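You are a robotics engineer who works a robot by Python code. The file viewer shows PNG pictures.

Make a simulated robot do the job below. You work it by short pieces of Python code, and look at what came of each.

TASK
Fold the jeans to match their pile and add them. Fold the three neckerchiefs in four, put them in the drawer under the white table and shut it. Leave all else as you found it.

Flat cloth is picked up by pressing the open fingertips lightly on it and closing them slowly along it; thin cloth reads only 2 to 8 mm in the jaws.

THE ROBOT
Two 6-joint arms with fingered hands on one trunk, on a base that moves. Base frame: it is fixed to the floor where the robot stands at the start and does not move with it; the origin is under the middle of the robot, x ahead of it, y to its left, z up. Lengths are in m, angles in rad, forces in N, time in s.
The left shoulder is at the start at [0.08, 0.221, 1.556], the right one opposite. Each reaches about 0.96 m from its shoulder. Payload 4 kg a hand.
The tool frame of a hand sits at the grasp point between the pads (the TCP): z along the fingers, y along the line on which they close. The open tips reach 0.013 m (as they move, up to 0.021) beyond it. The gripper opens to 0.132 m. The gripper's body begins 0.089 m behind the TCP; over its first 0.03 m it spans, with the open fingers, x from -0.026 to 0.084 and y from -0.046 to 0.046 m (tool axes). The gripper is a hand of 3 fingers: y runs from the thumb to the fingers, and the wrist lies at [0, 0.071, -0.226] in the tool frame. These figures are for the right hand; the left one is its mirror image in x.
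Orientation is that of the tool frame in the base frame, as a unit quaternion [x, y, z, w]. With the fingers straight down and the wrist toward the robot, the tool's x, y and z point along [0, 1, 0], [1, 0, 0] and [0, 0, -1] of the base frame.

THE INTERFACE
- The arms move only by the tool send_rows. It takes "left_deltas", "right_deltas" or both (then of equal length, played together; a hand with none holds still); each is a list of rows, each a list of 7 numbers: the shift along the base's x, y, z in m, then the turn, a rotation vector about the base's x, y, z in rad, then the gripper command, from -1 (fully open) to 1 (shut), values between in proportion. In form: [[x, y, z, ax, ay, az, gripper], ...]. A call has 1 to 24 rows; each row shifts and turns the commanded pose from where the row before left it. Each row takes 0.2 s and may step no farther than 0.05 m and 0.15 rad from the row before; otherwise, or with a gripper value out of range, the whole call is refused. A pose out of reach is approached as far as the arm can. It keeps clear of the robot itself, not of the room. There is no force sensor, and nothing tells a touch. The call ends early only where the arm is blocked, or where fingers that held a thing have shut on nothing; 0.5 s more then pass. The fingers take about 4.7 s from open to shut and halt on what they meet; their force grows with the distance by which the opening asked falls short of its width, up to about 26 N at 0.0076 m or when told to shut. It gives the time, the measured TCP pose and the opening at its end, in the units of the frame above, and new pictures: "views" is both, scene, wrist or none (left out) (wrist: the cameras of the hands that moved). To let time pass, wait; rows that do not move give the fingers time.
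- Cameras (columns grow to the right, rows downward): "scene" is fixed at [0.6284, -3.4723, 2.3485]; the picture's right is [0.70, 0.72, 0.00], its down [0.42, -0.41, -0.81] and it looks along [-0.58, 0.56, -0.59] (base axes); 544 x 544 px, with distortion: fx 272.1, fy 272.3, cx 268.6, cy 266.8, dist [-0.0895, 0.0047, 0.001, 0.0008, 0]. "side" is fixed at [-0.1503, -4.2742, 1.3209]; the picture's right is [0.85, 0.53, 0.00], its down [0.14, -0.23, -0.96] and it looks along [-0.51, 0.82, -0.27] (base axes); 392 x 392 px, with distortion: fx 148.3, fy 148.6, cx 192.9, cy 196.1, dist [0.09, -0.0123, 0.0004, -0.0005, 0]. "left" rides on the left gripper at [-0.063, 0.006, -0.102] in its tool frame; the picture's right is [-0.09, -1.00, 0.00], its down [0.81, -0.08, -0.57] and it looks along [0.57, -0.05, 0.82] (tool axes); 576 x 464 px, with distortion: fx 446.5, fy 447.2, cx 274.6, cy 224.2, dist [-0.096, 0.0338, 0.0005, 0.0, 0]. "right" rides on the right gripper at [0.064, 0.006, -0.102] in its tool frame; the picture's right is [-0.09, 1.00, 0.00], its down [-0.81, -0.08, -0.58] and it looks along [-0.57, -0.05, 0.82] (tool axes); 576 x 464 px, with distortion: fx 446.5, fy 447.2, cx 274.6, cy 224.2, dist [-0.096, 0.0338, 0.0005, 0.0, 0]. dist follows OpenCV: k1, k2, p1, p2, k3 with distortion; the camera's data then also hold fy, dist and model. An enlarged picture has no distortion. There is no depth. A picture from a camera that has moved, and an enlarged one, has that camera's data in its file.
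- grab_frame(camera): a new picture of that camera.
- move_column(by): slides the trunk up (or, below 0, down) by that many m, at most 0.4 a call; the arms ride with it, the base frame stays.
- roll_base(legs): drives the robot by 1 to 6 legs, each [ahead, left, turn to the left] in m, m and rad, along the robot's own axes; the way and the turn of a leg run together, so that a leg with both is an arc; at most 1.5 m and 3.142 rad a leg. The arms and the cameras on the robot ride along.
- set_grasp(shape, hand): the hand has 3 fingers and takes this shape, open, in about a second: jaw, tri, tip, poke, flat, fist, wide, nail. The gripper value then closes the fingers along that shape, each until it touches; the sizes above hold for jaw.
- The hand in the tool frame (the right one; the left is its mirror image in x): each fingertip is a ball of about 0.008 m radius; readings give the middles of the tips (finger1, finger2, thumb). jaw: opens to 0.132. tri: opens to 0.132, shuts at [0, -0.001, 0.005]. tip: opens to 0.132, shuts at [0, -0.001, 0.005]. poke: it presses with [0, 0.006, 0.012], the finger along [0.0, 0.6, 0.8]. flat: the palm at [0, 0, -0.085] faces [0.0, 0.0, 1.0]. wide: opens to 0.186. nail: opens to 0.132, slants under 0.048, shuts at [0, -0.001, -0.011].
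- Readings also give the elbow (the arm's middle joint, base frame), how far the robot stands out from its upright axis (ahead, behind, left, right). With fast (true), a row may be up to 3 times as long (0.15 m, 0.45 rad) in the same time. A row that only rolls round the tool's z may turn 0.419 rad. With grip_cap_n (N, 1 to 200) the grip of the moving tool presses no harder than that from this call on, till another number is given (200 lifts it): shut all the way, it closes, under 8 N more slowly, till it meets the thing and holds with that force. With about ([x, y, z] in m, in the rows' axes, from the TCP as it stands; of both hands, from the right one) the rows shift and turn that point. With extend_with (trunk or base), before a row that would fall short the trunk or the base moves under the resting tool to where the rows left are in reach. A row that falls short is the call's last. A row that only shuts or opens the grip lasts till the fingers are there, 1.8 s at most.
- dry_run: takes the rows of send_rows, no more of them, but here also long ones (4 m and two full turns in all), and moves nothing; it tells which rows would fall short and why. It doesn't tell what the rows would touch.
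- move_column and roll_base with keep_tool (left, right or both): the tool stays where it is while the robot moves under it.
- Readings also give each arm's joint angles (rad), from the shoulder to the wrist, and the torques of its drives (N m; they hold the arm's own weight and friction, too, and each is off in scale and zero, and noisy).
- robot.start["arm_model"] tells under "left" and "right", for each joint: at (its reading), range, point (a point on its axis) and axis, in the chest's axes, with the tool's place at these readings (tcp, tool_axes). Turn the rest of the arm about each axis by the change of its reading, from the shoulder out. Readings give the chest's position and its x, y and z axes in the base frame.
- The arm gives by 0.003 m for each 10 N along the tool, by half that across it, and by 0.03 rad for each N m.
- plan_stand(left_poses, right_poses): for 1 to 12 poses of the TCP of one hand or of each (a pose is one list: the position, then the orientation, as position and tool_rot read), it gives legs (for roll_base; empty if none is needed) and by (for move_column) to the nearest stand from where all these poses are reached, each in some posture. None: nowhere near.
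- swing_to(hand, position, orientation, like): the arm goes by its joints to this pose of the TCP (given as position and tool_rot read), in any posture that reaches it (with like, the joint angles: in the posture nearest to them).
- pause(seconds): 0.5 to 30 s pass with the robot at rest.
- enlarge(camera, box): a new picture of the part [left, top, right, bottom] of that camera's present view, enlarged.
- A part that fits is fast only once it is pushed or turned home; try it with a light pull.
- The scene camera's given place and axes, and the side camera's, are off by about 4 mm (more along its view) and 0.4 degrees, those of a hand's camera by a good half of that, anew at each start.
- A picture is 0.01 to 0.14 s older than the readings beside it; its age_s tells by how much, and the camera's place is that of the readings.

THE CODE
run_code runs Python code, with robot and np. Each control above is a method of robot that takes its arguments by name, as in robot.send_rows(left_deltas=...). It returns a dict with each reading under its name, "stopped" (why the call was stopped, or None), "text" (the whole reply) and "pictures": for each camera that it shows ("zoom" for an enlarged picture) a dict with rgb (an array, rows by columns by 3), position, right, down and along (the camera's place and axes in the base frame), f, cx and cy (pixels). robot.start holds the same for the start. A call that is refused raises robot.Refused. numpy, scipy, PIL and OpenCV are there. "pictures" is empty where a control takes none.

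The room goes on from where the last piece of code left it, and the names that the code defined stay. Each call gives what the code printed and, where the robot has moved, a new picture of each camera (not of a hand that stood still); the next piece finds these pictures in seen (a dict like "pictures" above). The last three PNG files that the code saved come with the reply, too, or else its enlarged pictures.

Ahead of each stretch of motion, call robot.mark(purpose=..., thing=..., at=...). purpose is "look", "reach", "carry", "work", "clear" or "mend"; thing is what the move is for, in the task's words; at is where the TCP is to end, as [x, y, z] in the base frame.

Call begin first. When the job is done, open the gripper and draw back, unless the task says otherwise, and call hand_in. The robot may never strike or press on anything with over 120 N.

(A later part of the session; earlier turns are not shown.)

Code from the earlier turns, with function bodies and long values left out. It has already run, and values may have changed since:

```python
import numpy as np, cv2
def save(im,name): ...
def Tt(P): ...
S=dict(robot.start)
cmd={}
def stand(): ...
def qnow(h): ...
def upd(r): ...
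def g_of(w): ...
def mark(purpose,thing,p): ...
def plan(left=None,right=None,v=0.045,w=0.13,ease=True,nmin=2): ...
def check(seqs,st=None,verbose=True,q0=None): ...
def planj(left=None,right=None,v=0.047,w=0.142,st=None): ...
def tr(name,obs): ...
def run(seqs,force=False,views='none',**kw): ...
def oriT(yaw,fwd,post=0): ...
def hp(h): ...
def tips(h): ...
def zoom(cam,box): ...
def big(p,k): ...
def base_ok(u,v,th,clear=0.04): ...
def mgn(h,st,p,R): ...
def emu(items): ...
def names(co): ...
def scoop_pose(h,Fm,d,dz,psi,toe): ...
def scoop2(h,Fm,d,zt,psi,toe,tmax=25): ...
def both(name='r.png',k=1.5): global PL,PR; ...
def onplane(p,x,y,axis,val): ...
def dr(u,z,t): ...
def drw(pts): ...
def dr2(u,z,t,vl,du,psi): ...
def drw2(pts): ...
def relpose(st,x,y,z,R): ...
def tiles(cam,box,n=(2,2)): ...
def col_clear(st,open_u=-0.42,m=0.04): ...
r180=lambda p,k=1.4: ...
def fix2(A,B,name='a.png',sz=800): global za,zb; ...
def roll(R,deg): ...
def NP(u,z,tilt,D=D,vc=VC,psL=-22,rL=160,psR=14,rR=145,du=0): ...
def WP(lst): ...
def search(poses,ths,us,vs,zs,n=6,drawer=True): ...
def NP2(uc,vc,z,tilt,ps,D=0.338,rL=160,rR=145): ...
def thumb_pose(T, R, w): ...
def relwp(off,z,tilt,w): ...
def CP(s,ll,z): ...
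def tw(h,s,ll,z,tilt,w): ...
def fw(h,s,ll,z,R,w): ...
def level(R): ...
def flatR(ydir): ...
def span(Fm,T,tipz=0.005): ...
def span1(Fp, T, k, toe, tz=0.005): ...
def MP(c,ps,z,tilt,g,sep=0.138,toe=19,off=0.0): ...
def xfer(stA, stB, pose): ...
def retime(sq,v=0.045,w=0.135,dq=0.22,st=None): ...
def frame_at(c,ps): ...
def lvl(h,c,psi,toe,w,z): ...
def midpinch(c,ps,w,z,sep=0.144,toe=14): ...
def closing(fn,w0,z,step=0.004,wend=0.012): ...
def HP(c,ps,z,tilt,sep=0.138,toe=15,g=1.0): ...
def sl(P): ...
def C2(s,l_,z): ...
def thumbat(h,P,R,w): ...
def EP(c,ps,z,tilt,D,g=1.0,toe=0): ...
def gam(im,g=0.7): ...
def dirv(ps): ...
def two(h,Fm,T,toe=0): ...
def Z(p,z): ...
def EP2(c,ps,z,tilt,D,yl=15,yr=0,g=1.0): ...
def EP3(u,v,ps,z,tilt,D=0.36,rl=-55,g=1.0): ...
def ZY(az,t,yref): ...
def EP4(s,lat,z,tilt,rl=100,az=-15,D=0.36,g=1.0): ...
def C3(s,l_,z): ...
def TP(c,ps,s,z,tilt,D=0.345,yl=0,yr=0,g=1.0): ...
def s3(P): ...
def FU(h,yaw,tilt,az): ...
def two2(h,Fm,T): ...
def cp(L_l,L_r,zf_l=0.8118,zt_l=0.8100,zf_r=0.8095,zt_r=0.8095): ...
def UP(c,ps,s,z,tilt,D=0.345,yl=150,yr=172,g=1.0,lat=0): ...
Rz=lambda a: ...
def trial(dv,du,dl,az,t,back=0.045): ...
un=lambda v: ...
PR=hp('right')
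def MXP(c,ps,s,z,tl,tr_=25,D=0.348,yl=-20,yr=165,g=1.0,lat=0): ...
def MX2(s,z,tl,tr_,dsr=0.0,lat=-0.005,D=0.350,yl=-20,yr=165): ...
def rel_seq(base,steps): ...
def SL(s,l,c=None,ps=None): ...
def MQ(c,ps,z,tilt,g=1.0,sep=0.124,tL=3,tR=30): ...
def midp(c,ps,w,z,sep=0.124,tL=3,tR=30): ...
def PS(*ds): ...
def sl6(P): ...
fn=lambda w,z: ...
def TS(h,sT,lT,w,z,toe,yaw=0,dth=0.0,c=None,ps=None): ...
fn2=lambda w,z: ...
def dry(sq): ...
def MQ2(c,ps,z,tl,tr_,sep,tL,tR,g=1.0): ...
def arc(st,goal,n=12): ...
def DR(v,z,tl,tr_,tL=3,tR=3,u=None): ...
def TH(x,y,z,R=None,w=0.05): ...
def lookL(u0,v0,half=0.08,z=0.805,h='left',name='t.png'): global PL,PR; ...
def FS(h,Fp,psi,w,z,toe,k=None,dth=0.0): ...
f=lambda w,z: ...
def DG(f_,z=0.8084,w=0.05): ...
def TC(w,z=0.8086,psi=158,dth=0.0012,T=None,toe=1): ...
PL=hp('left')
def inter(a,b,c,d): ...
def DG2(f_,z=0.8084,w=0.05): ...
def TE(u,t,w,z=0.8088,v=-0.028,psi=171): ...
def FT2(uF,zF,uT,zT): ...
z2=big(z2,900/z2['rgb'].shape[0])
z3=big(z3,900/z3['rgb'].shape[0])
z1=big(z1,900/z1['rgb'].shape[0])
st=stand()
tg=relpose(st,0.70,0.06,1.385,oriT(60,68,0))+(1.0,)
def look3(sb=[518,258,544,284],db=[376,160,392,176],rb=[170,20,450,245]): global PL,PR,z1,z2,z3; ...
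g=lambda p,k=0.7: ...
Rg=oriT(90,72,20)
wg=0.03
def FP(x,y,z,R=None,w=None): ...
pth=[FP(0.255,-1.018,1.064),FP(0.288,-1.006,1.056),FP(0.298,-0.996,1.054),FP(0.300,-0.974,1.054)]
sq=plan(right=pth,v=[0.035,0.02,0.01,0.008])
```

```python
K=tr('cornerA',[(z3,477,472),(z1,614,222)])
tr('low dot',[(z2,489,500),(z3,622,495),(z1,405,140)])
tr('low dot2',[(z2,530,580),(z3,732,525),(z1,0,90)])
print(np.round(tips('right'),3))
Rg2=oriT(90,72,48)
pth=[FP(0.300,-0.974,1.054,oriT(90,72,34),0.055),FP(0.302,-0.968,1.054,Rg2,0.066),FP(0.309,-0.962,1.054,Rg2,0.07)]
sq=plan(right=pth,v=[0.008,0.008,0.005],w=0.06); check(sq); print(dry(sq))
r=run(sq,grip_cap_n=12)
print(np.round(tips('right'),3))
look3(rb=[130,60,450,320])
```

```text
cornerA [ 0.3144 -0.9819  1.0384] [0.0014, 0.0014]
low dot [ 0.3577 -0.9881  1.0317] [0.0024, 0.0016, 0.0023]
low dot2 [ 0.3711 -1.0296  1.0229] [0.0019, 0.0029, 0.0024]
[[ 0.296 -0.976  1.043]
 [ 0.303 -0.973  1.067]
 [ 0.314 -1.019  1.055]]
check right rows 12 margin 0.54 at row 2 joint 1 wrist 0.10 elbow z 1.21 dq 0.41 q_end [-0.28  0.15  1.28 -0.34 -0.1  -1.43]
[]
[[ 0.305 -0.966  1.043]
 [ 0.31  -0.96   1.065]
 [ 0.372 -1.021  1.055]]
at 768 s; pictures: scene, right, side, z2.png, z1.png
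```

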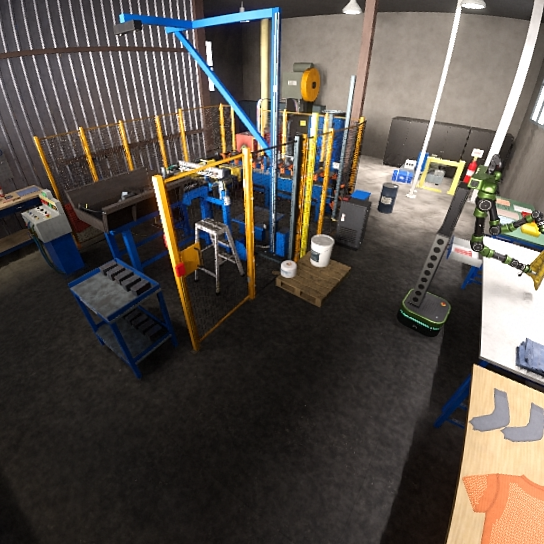

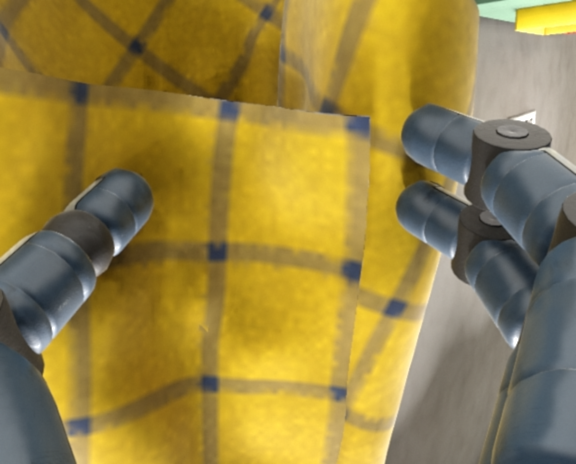

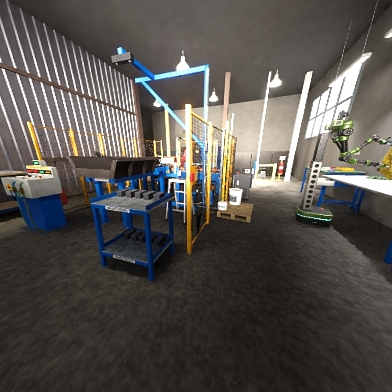

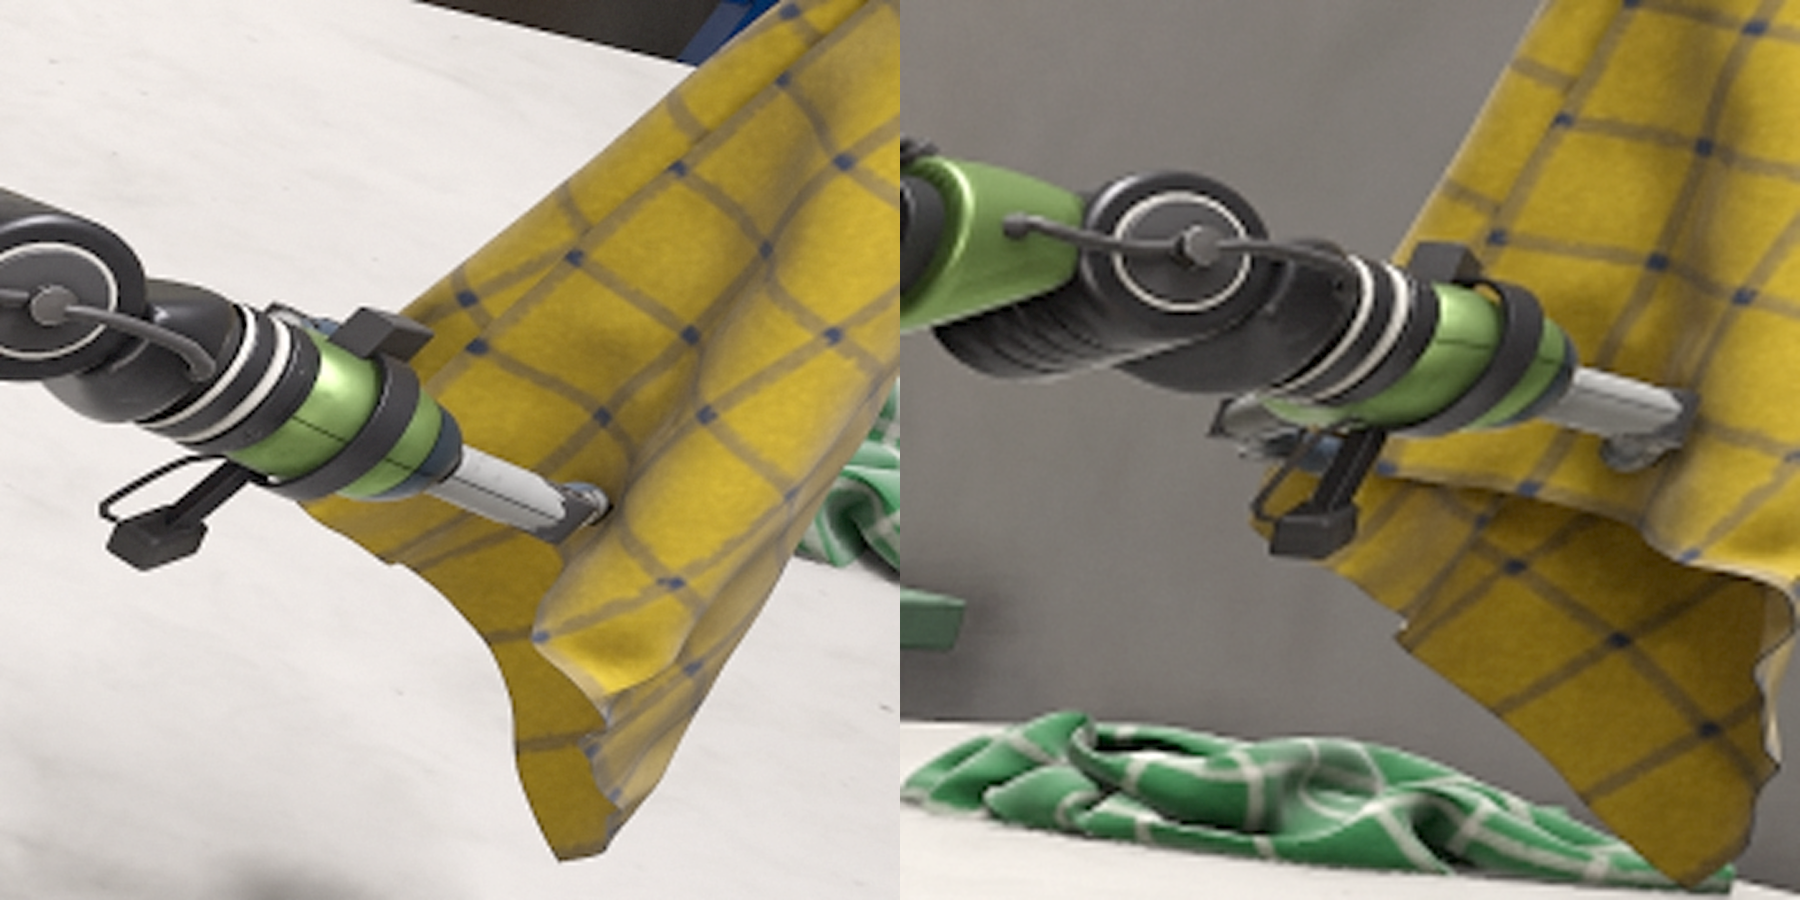

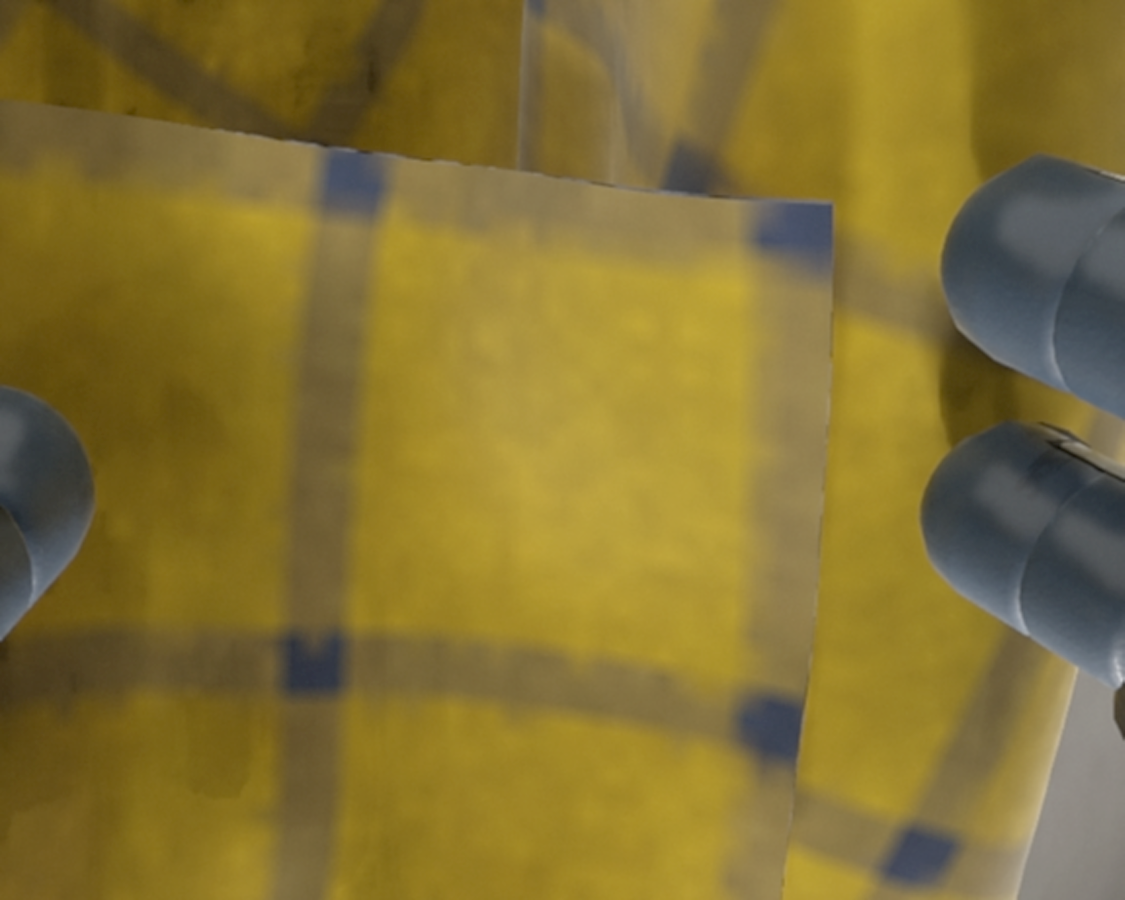

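```python
K=tr('cornerA',[(z3,478,471),(z1,833,203)])
tr('low dot',[(z3,630,493),(z1,350,150)])
tr('up dot',[(z2,477,346),(z1,772,730)])
tr('up dot2',[(z2,574,258),(z3,598,238),(PR,339,393)])
tr('inner dot',[(z2,603,415),(z1,313,663)])
tr('fold dot',[(z2,467,299),(z1,920,855)])
tr('fold inner dot',[(z3,583,520),(z1,690,165)])
print(np.round(tips('right'),3))
```

```text
cornerA [ 0.3273 -0.96    1.038 ] [0.001, 0.001]
low dot [ 0.3654 -0.9821  1.0312] [0.0016, 0.0016]
up dot [ 0.3306 -0.9645  1.0875] [0.0028, 0.0028]
up dot2 [ 0.3373 -0.9668  1.1374] [0.0027, 0.0005, 0.0025]
inner dot [ 0.3703 -0.9881  1.0812] [0.0031, 0.0031]
fold dot [ 0.3213 -0.9538  1.1025] [0.0025, 0.0025]
fold inner dot [ 0.365  -0.9446  1.0265] [0.0114, 0.0114]
[[ 0.305 -0.966  1.043]
 [ 0.31  -0.96   1.065]
 [ 0.372 -1.021  1.055]]
at 768 s; pictures: none, as the robot has not moved
```

```python
pth=[FP(0.285,-0.985,1.054,oriT(90,72,34),0.05),FP(0.245,-1.005,1.054,oriT(90,68,20),0.03),FP(0.20,-1.02,1.05,oriT(90,62,12),0.03)]
sq=retime(plan(right=pth,v=0.025,w=0.1),v=0.025); check(sq); print(dry(sq))
mark('mend','yellow neckerchief',pth[-1][0])
r=run(sq,grip_cap_n=12)
tg=relpose(st,0.70,0.06,1.385,oriT(0,88,-15))+(1.0,)
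sq=retime(plan(left=[tg],w=0.11),w=0.11); check(sq); print(dry(sq))
r=run(sq,grip_cap_n=12)
upd(robot.pause(seconds=0.8))
look3(rb=[130,20,450,280])
```

```text
check right rows 10 margin 0.32 at row 9 joint 1 wrist 0.11 elbow z 1.20 dq 0.24 q_end [-0.65 -0.18  1.73 -1.16 -1.1  -0.5 ]
[]
check left rows 12 margin 0.36 at row 4 joint 4 wrist 1.57 elbow z 1.24 dq 0.10 q_end [-0.25  0.33  2.07  0.01 -1.57 -0.01]
[]
at 776 s; pictures: scene, right, left, side, z2.png, z1.png
```

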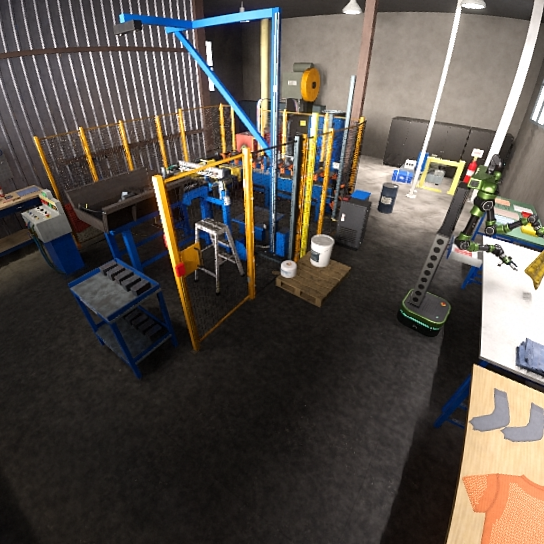

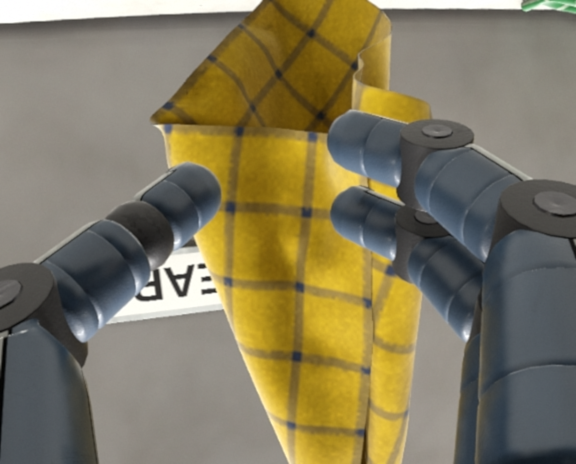

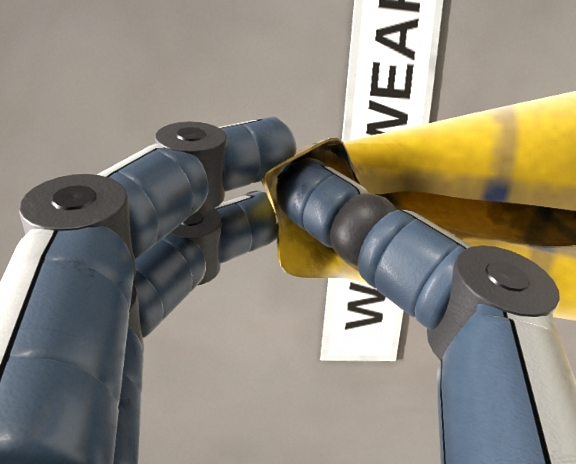

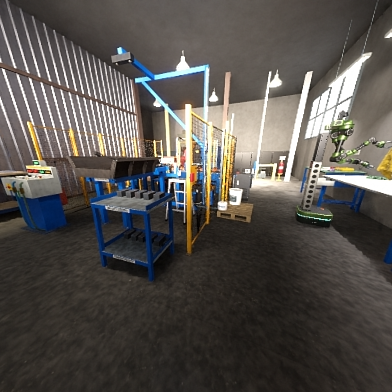

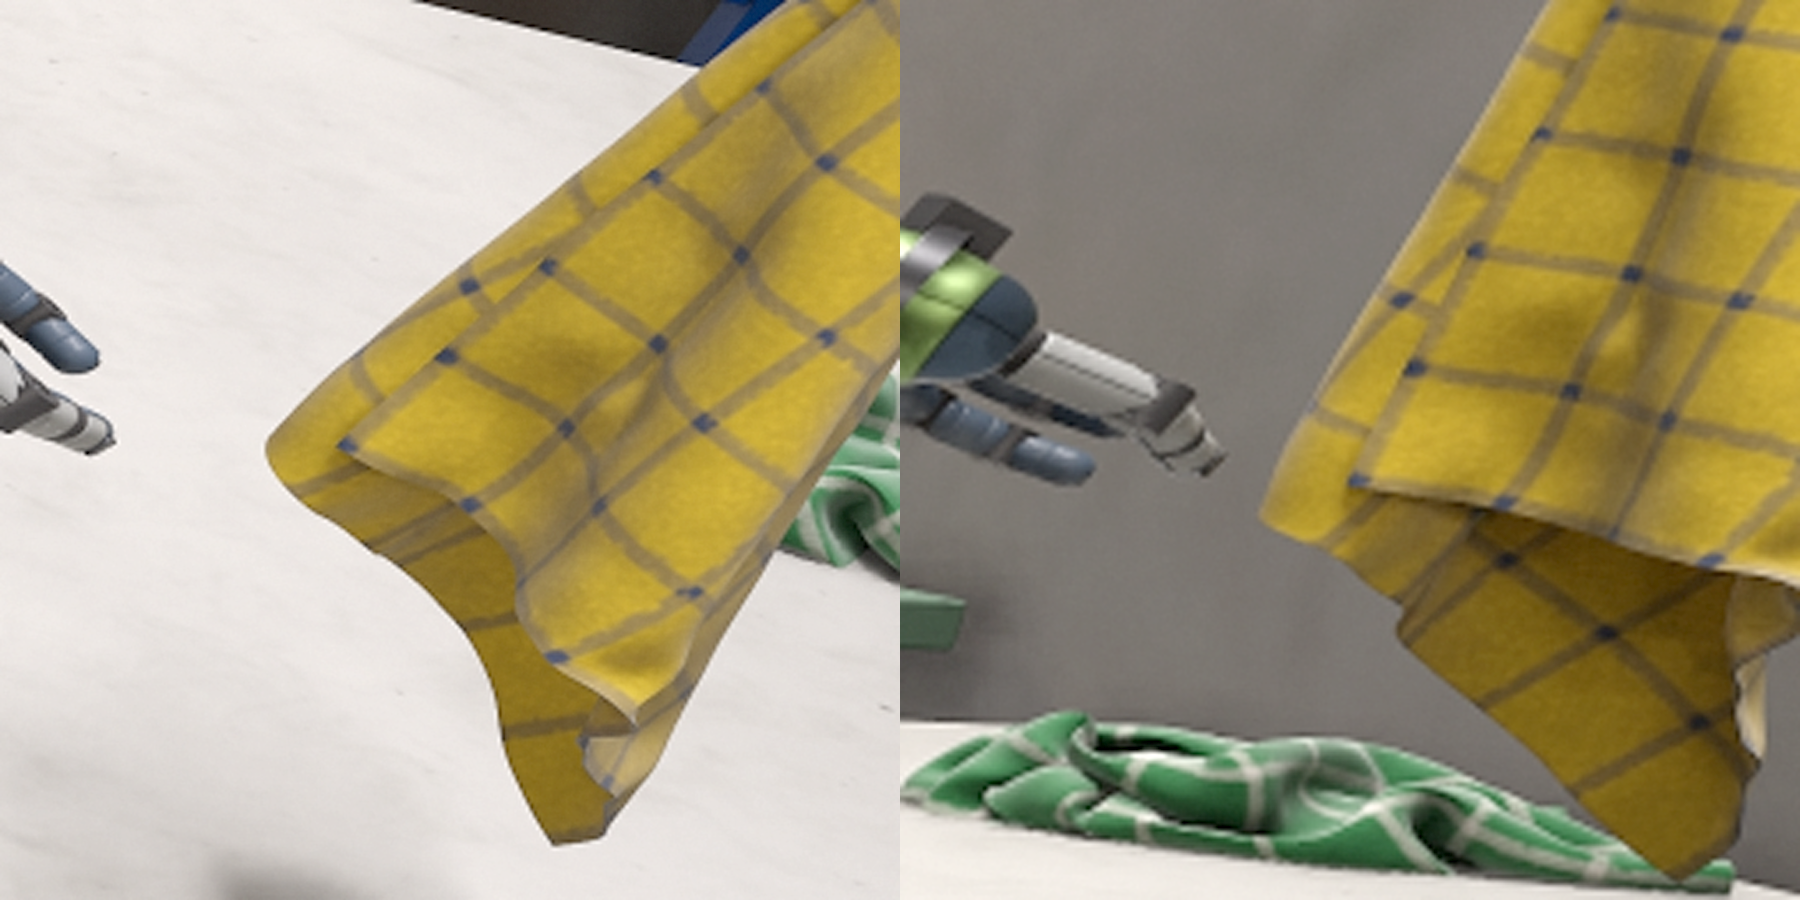

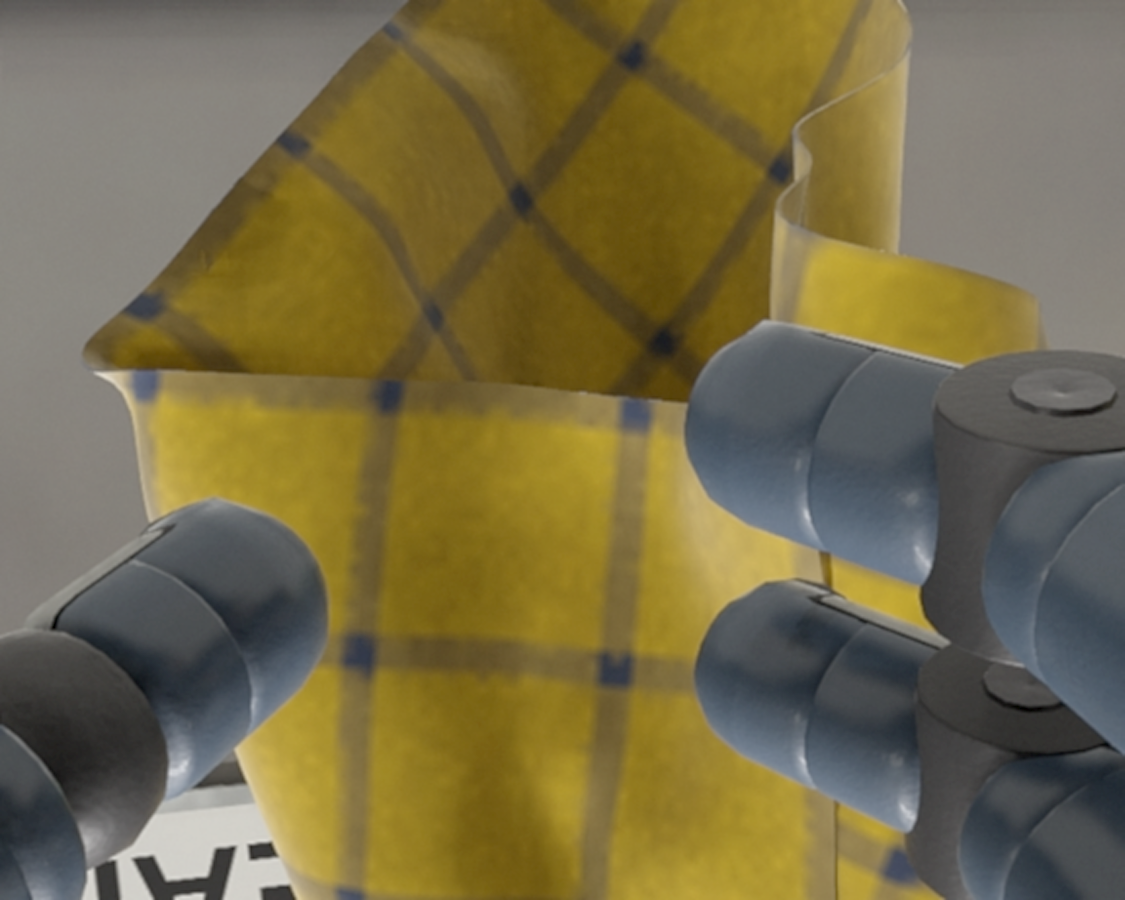

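```python
K=tr('cornerA',[(z2,337,446),(z3,448,486)])
D1=tr('low dot',[(z2,467,510),(z3,605,507),(z1,635,398)])
D2=tr('low dot2',[(z2,520,588),(z3,715,540),(z1,388,380)])
D3=tr('low dot3',[(z2,553,661),(z3,812,567),(z1,145,370)])
U1=tr('up dot',[(z2,440,351),(z3,508,366)])
tr('inner dot',[(z2,567,428),(z3,671,390),(z1,615,667)])
tr('fold near',[(z2,265,450),(z3,358,516)])
tr('fold stripe',[(z2,298,498),(z3,425,548),(z1,790,222)])
tr('fold stripe2',[(z2,375,552),(z3,500,605),(z1,797,130)])
tr('body dot',[(z3,607,560),(z1,780,165)])
st=stand()
for yaw,t,az in [(160,108,45),(180,110,45),(135,100,35),(110,85,20),(0,112,45),(-40,100,30),(-75,85,10)]:
    m,q=mgn('right',st,np.array([0.35,-0.99,1.03]),oriT(yaw,t,az)); print(yaw,t,az,round(float(m),2),None if q is None else q.round(2))
print(qnow('right').round(2))
```

```text
cornerA [ 0.308  -0.9765  1.0336] [0.0011, 0.0011]
low dot [ 0.3521 -0.9913  1.0266] [0.0018, 0.0014, 0.0022]
low dot2 [ 0.3668 -1.0341  1.0187] [0.002, 0.0002, 0.0022]
low dot3 [ 0.3743 -1.0785  1.013 ] [0.0019, 0.0004, 0.0021]
up dot [ 0.3181 -0.9706  1.0844] [0.0014, 0.0014]
inner dot [ 0.3591 -0.9967  1.0763] [0.0018, 0.0011, 0.0027]
fold near [ 0.2917 -0.9618  1.0174] [0.001, 0.001]
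fold stripe [ 0.3074 -0.9769  1.0052] [0.001, 0.0013, 0.0023]
fold stripe2 [ 0.3465 -0.9597  0.9815] [0.0013, 0.0005, 0.0014]
body dot [ 0.3778 -0.9533  0.9907] [0.0113, 0.0113]
160 108 45 -9.0 None
180 110 45 -9.0 None
135 100 35 -9.0 None
110 85 20 0.37 [-0.53  0.31  0.72 -2.25 -0.97  0.5 ]
0 112 45 -9.0 None
-40 100 30 0.35 [-0.19  0.37  0.7   1.52 -0.85 -1.19]
-75 85 10 0.65 [-0.31  0.22  1.    1.63 -0.67 -0.41]
[-0.66 -0.19  1.74 -1.17 -1.1  -0.5 ]
at 776 s; pictures: none, as the robot has not moved
```

```python
pL,RL=cmd['left']
for dx,dz in [(0,0.06),(0,0.10),(0,0.14),(-0.03,0.10)]:
    o=[round(float(mgn('left',st,pL+[dx,0,dz],RL)[0]),2)]
    for yaw,t,az in [(0,118,55),(-15,115,42),(-30,110,30),(-45,100,15),(-70,88,0)]:
        m,q=mgn('right',st,np.array([0.343+dx,-0.988,1.045+dz]),oriT(yaw,t,az)); o.append((round(float(m),2),None if q is None else q[3:].round(1).tolist()))
    print(dx,dz,o)
```

```text
0 0.06 [0.28, (0.19, [1.7, -1.0, -2.1]), (0.5, [1.6, -0.8, -1.6]), (0.69, [1.5, -0.8, -1.2]), (0.63, [1.3, -0.6, -0.6]), (0.6, [1.2, -0.4, 0.1])]
0 0.1 [0.18, (0.52, [1.5, -0.9, -1.8]), (0.72, [1.5, -0.9, -1.4]), (0.69, [1.4, -0.8, -1.0]), (0.61, [1.1, -0.6, -0.4]), (0.59, [0.9, -0.5, 0.3])]
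0 0.14 [0.08, (0.72, [1.4, -1.0, -1.6]), (0.73, [1.3, -0.9, -1.3]), (0.66, [1.2, -0.8, -0.8]), (0.6, [1.0, -0.7, -0.2]), (0.58, [0.8, -0.5, 0.5])]
-0.03 0.1 [0.13, (0.68, [1.5, -1.0, -1.7]), (0.67, [1.4, -0.9, -1.4]), (0.6, [1.3, -0.8, -1.0]), (0.53, [1.1, -0.6, -0.3]), (0.51, [0.9, -0.5, 0.4])]
at 776 s; pictures: none, as the robot has not moved
```

```python
dz=0.08
Rh=oriT(-28,110,32)
def TT(x,y,z,R=None,w=0.04):
    R=Rh if R is None else R
    return (thumb_pose([x,y,z+dz],R,w),R,g_of(w))
pre=TT(0.285,-1.030,0.995)
sq=retime(planj(left=[(pL+[0,0,dz],RL,1.0)],right=[pre])); check(sq); print(dry(sq))
for k in range(0,len(sq['left']),2): print(k,sq['left'][k][0].round(3),sq['right'][k][0].round(3))
```

```text
check left rows 19 margin 0.23 at row 18 joint 4 wrist 1.57 elbow z 1.24 dq 0.01 q_end [-0.25  0.5   2.12  0.01 -1.78 -0.01]
check right rows 19 margin 0.32 at row 0 joint 1 wrist 0.92 elbow z 1.20 dq 0.15 q_end [-0.06  0.06  1.24  1.43 -0.92 -1.23]
[]
0 [ 0.373 -0.975  1.387] [ 0.199 -1.043  1.039]
2 [ 0.373 -0.975  1.396] [ 0.192 -1.035  0.992]
4 [ 0.374 -0.975  1.405] [ 0.184 -1.019  0.961]
6 [ 0.374 -0.975  1.414] [ 0.179 -0.999  0.945]
8 [ 0.374 -0.975  1.423] [ 0.181 -0.98   0.947]
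10 [ 0.374 -0.975  1.432] [ 0.192 -0.967  0.965]
12 [ 0.374 -0.975  1.441] [ 0.211 -0.966  0.994]
14 [ 0.373 -0.975  1.45 ] [ 0.236 -0.981  1.031]
16 [ 0.373 -0.975  1.459] [ 0.262 -1.013  1.069]
18 [ 0.372 -0.975  1.465] [ 0.282 -1.048  1.097]
at 776 s; pictures: scene, side
```

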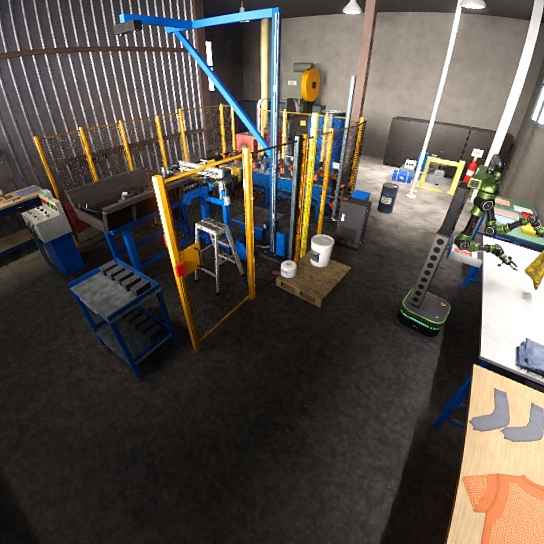

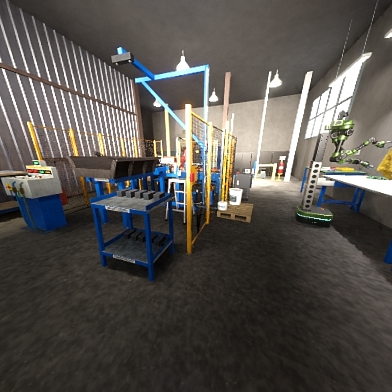

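```python
sq2=retime(plan(left=[(pL+[0,0,dz],RL,1.0)],right=[pre])); res=check(sq2); d=dry(sq2); print(d)
use=sq2 if (min(x[0] for x in res.values())>0.1 and not d and len(sq2['left'])<=24) else sq
print(use is sq2)
mark('reach','yellow neckerchief',TT(0.335,-0.985,1.048)[0])
r=run(use,grip_cap_n=12)
look3(sb=[518,250,544,276],db=[376,154,392,170],rb=[130,20,450,280]); print(qnow('right').round(2))
```

```text
check left rows 17 margin 0.23 at row 16 joint 4 wrist 1.57 elbow z 1.24 dq 0.01 q_end [-0.25  0.5   2.12  0.01 -1.78 -0.01]
check right rows 17 margin 0.31 at row 2 joint 1 wrist 0.79 elbow z 1.20 dq 0.18 q_end [-0.06  0.06  1.24  1.43 -0.92 -1.23]
[]
True
[-0.06  0.05  1.26  1.42 -0.92 -1.21]
at 780 s; pictures: scene, right, left, side, z2.png, z1.png
```

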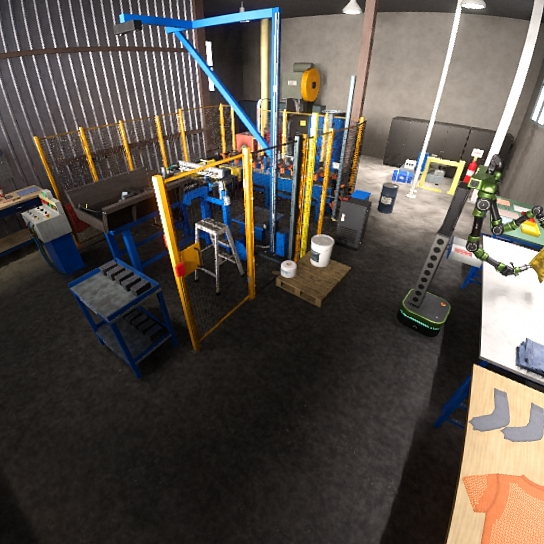

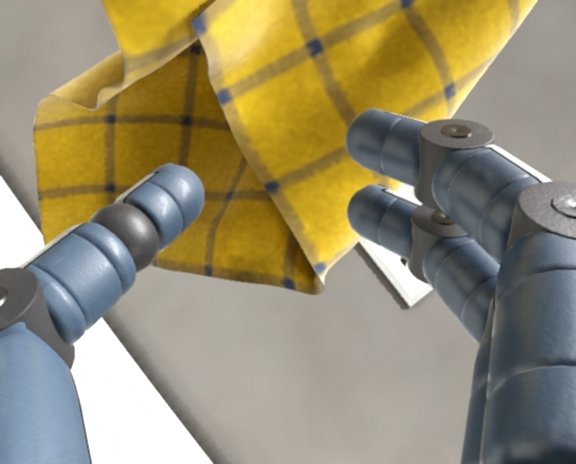

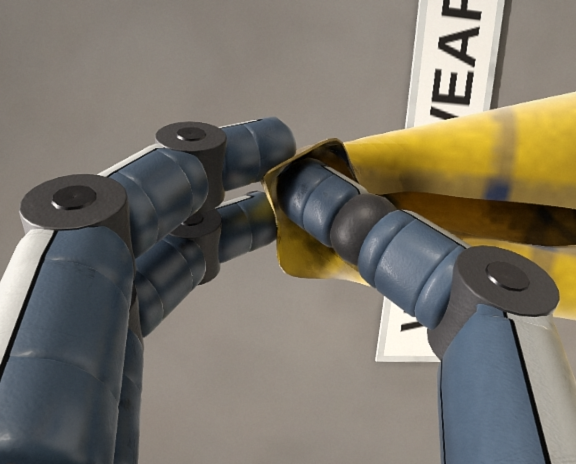

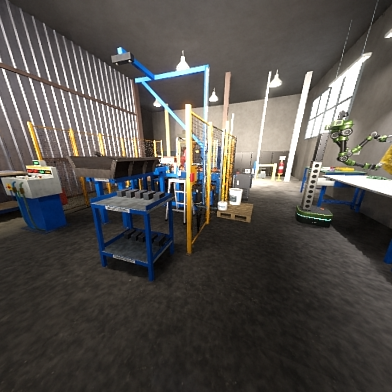

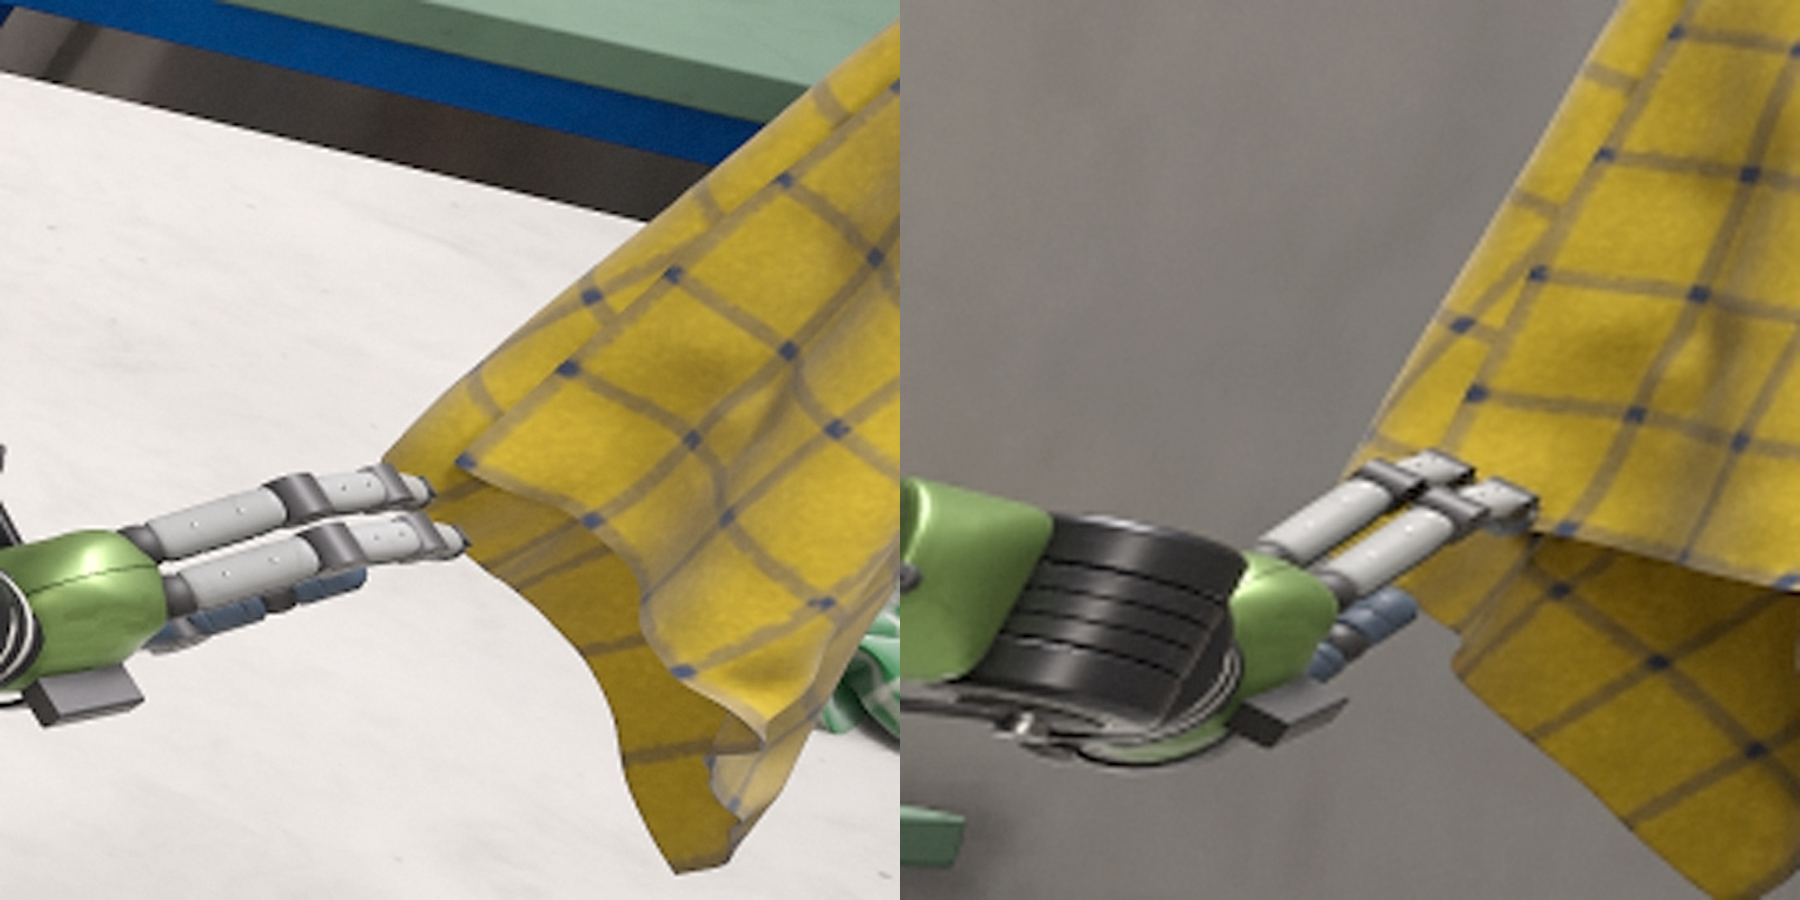

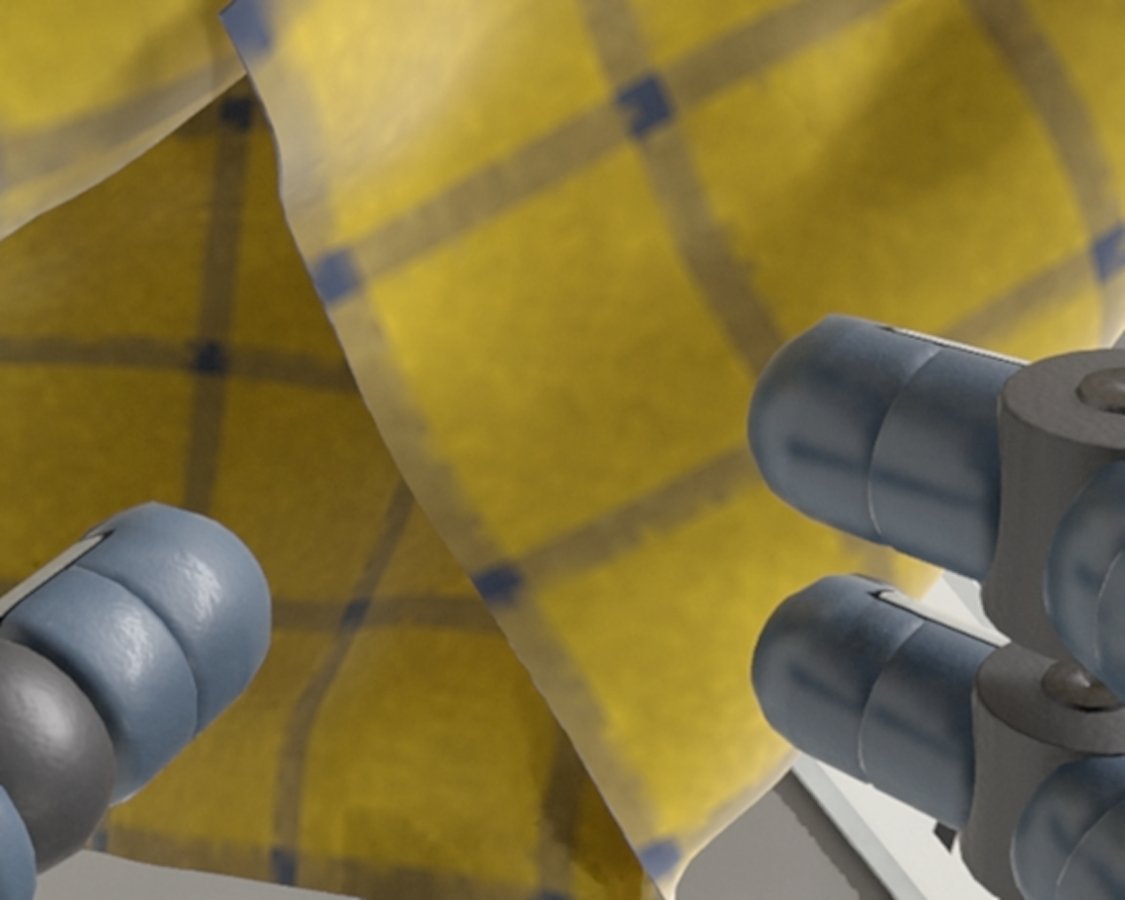

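```python
K=tr('cornerA',[(z2,457,462),(z1,220,12)])
D1=tr('low dot',[(z2,589,527),(z3,667,535),(z1,320,290)])
D2=tr('low dot2',[(z2,641,603),(z3,786,560),(z1,480,590)])
off=(D1-np.array([0.3521,-0.9913,1.0266+dz])); print(off)
ox,oy,oz=off
pth=[TT(0.318+ox,-1.000+oy,0.998+oz),TT(0.343+ox,-0.979+oy,1.006+oz),TT(0.348+ox,-0.974+oy,1.028+oz),TT(0.348+ox,-0.974+oy,1.047+oz)]
sq=plan(right=pth,v=[0.018,0.013,0.01,0.008]); check(sq)
r=run(sq,grip_cap_n=12); print(np.round(tips('right'),3))
look3(sb=[518,250,544,276],db=[376,154,392,170],rb=[130,20,450,280])
```

```text
cornerA [ 0.3077 -0.9792  1.1144] [0.0012, 0.0012]
low dot [ 0.3523 -0.9924  1.1069] [0.0013, 0.0009, 0.0007]
low dot2 [ 0.3674 -1.0342  1.0997] [0.0016, 0.0016, 0.0011]
[ 0.00021298 -0.00106474  0.00033756]
check right rows 11 margin 0.58 at row 0 joint 1 wrist 0.79 elbow z 1.21 dq 0.05 q_end [-0.19  0.2   1.23  1.33 -0.81 -1.03]
[[ 0.34  -0.999  1.18 ]
 [ 0.354 -1.015  1.169]
 [ 0.347 -0.976  1.127]]
at 783 s; pictures: scene, right, side, z2.png, z1.png
```

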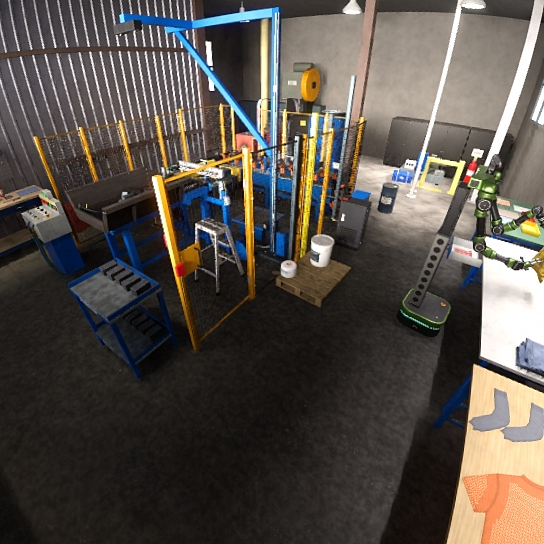

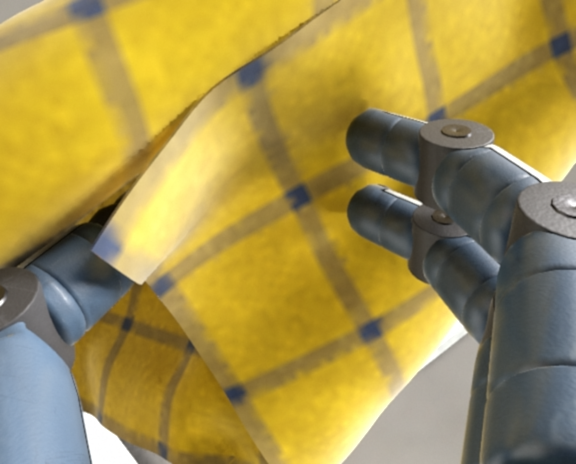

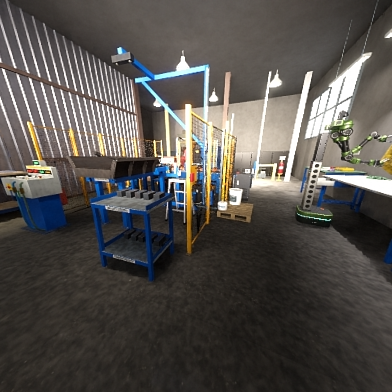

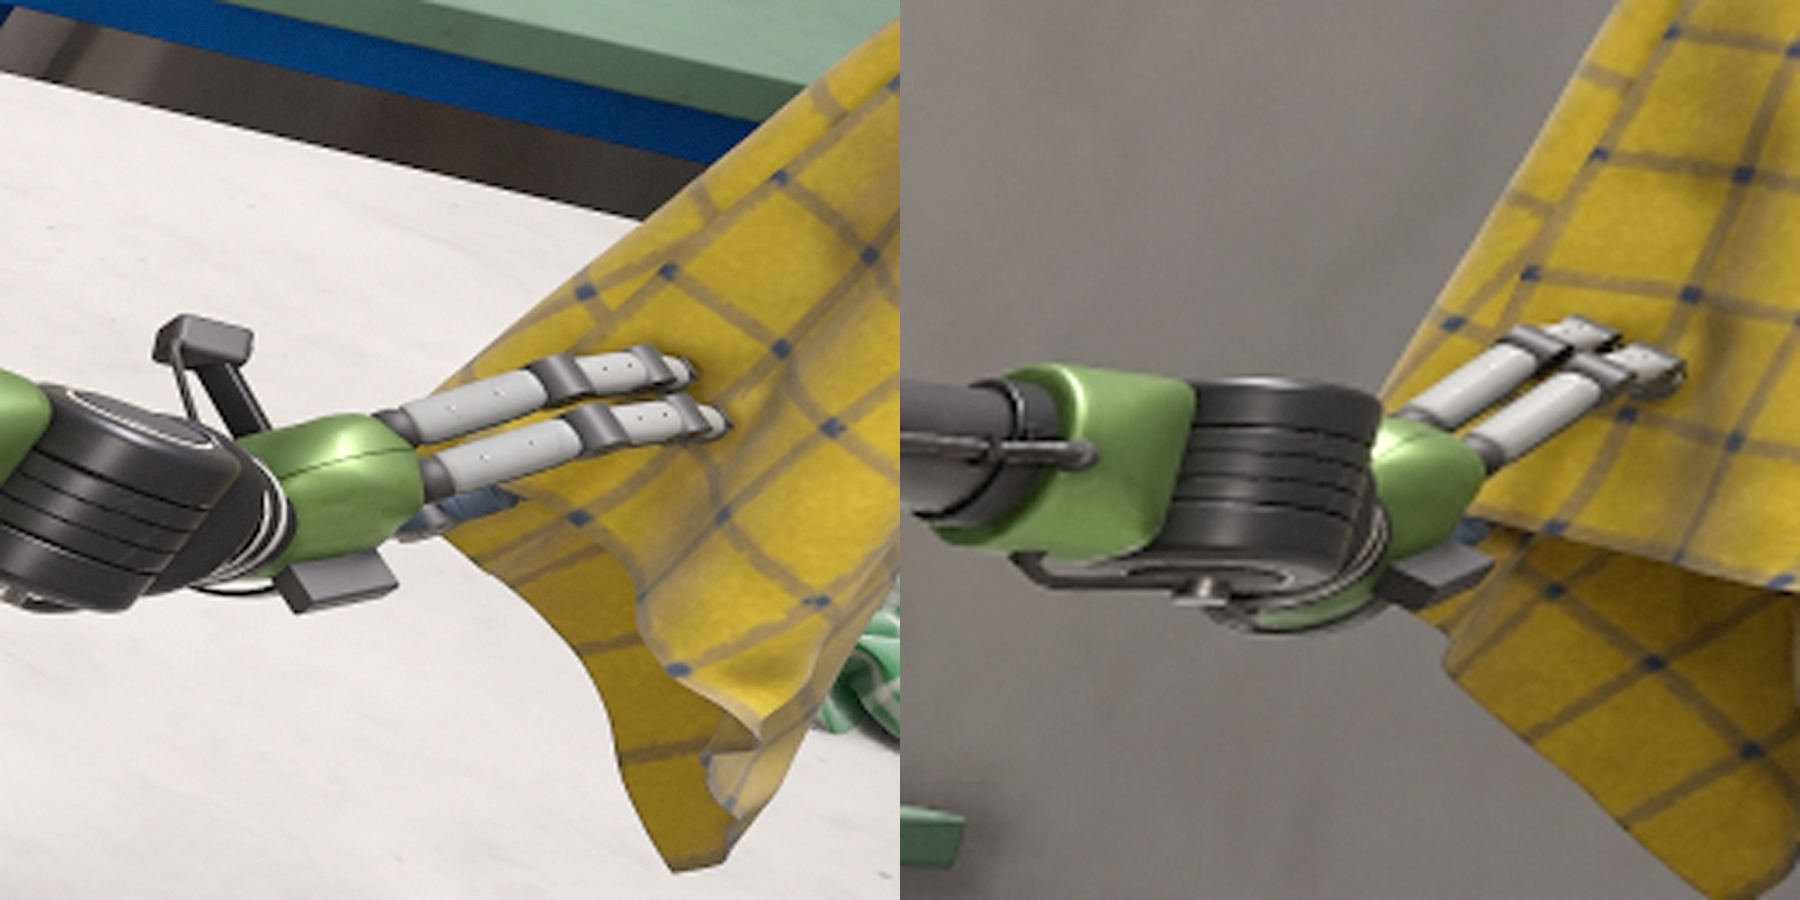

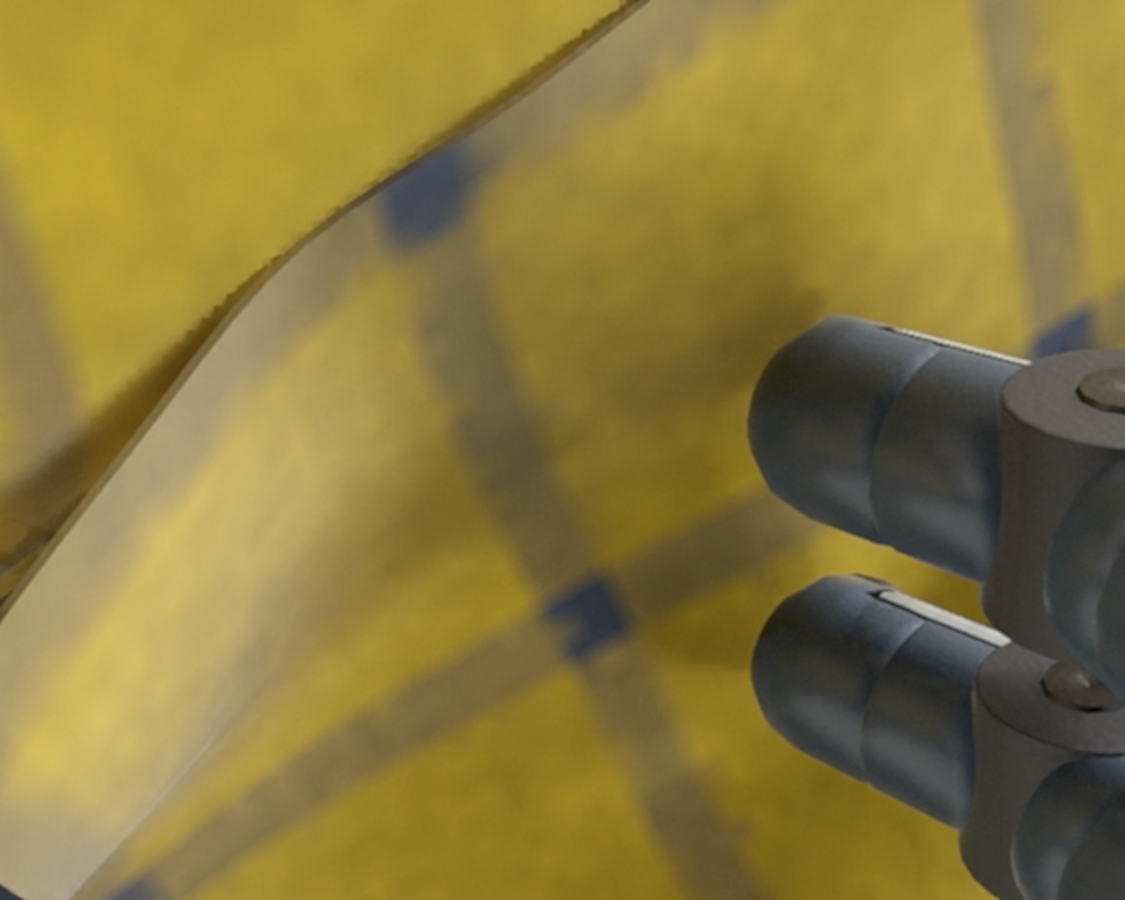

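```python
pth=[TT(0.342,-0.988,1.048,oriT(-38,105,25),0.038),TT(0.330,-1.004,1.049,oriT(-58,96,12),0.032)]
sq=plan(right=pth,v=0.007,w=0.07); check(sq)
r=run(sq,grip_cap_n=12); print(np.round(tips('right'),3))
look3(sb=[518,250,544,276],db=[376,154,392,170],rb=[60,60,420,350])
```

```text
check right rows 10 margin 0.55 at row 9 joint 1 wrist 0.74 elbow z 1.21 dq 0.10 q_end [-0.23  0.05  1.48  1.22 -0.74 -0.27]
[[ 0.334 -1.04   1.166]
 [ 0.34  -1.052  1.145]
 [ 0.329 -1.004  1.13 ]]
at 786 s; pictures: scene, right, side, z2.png, z1.png
```

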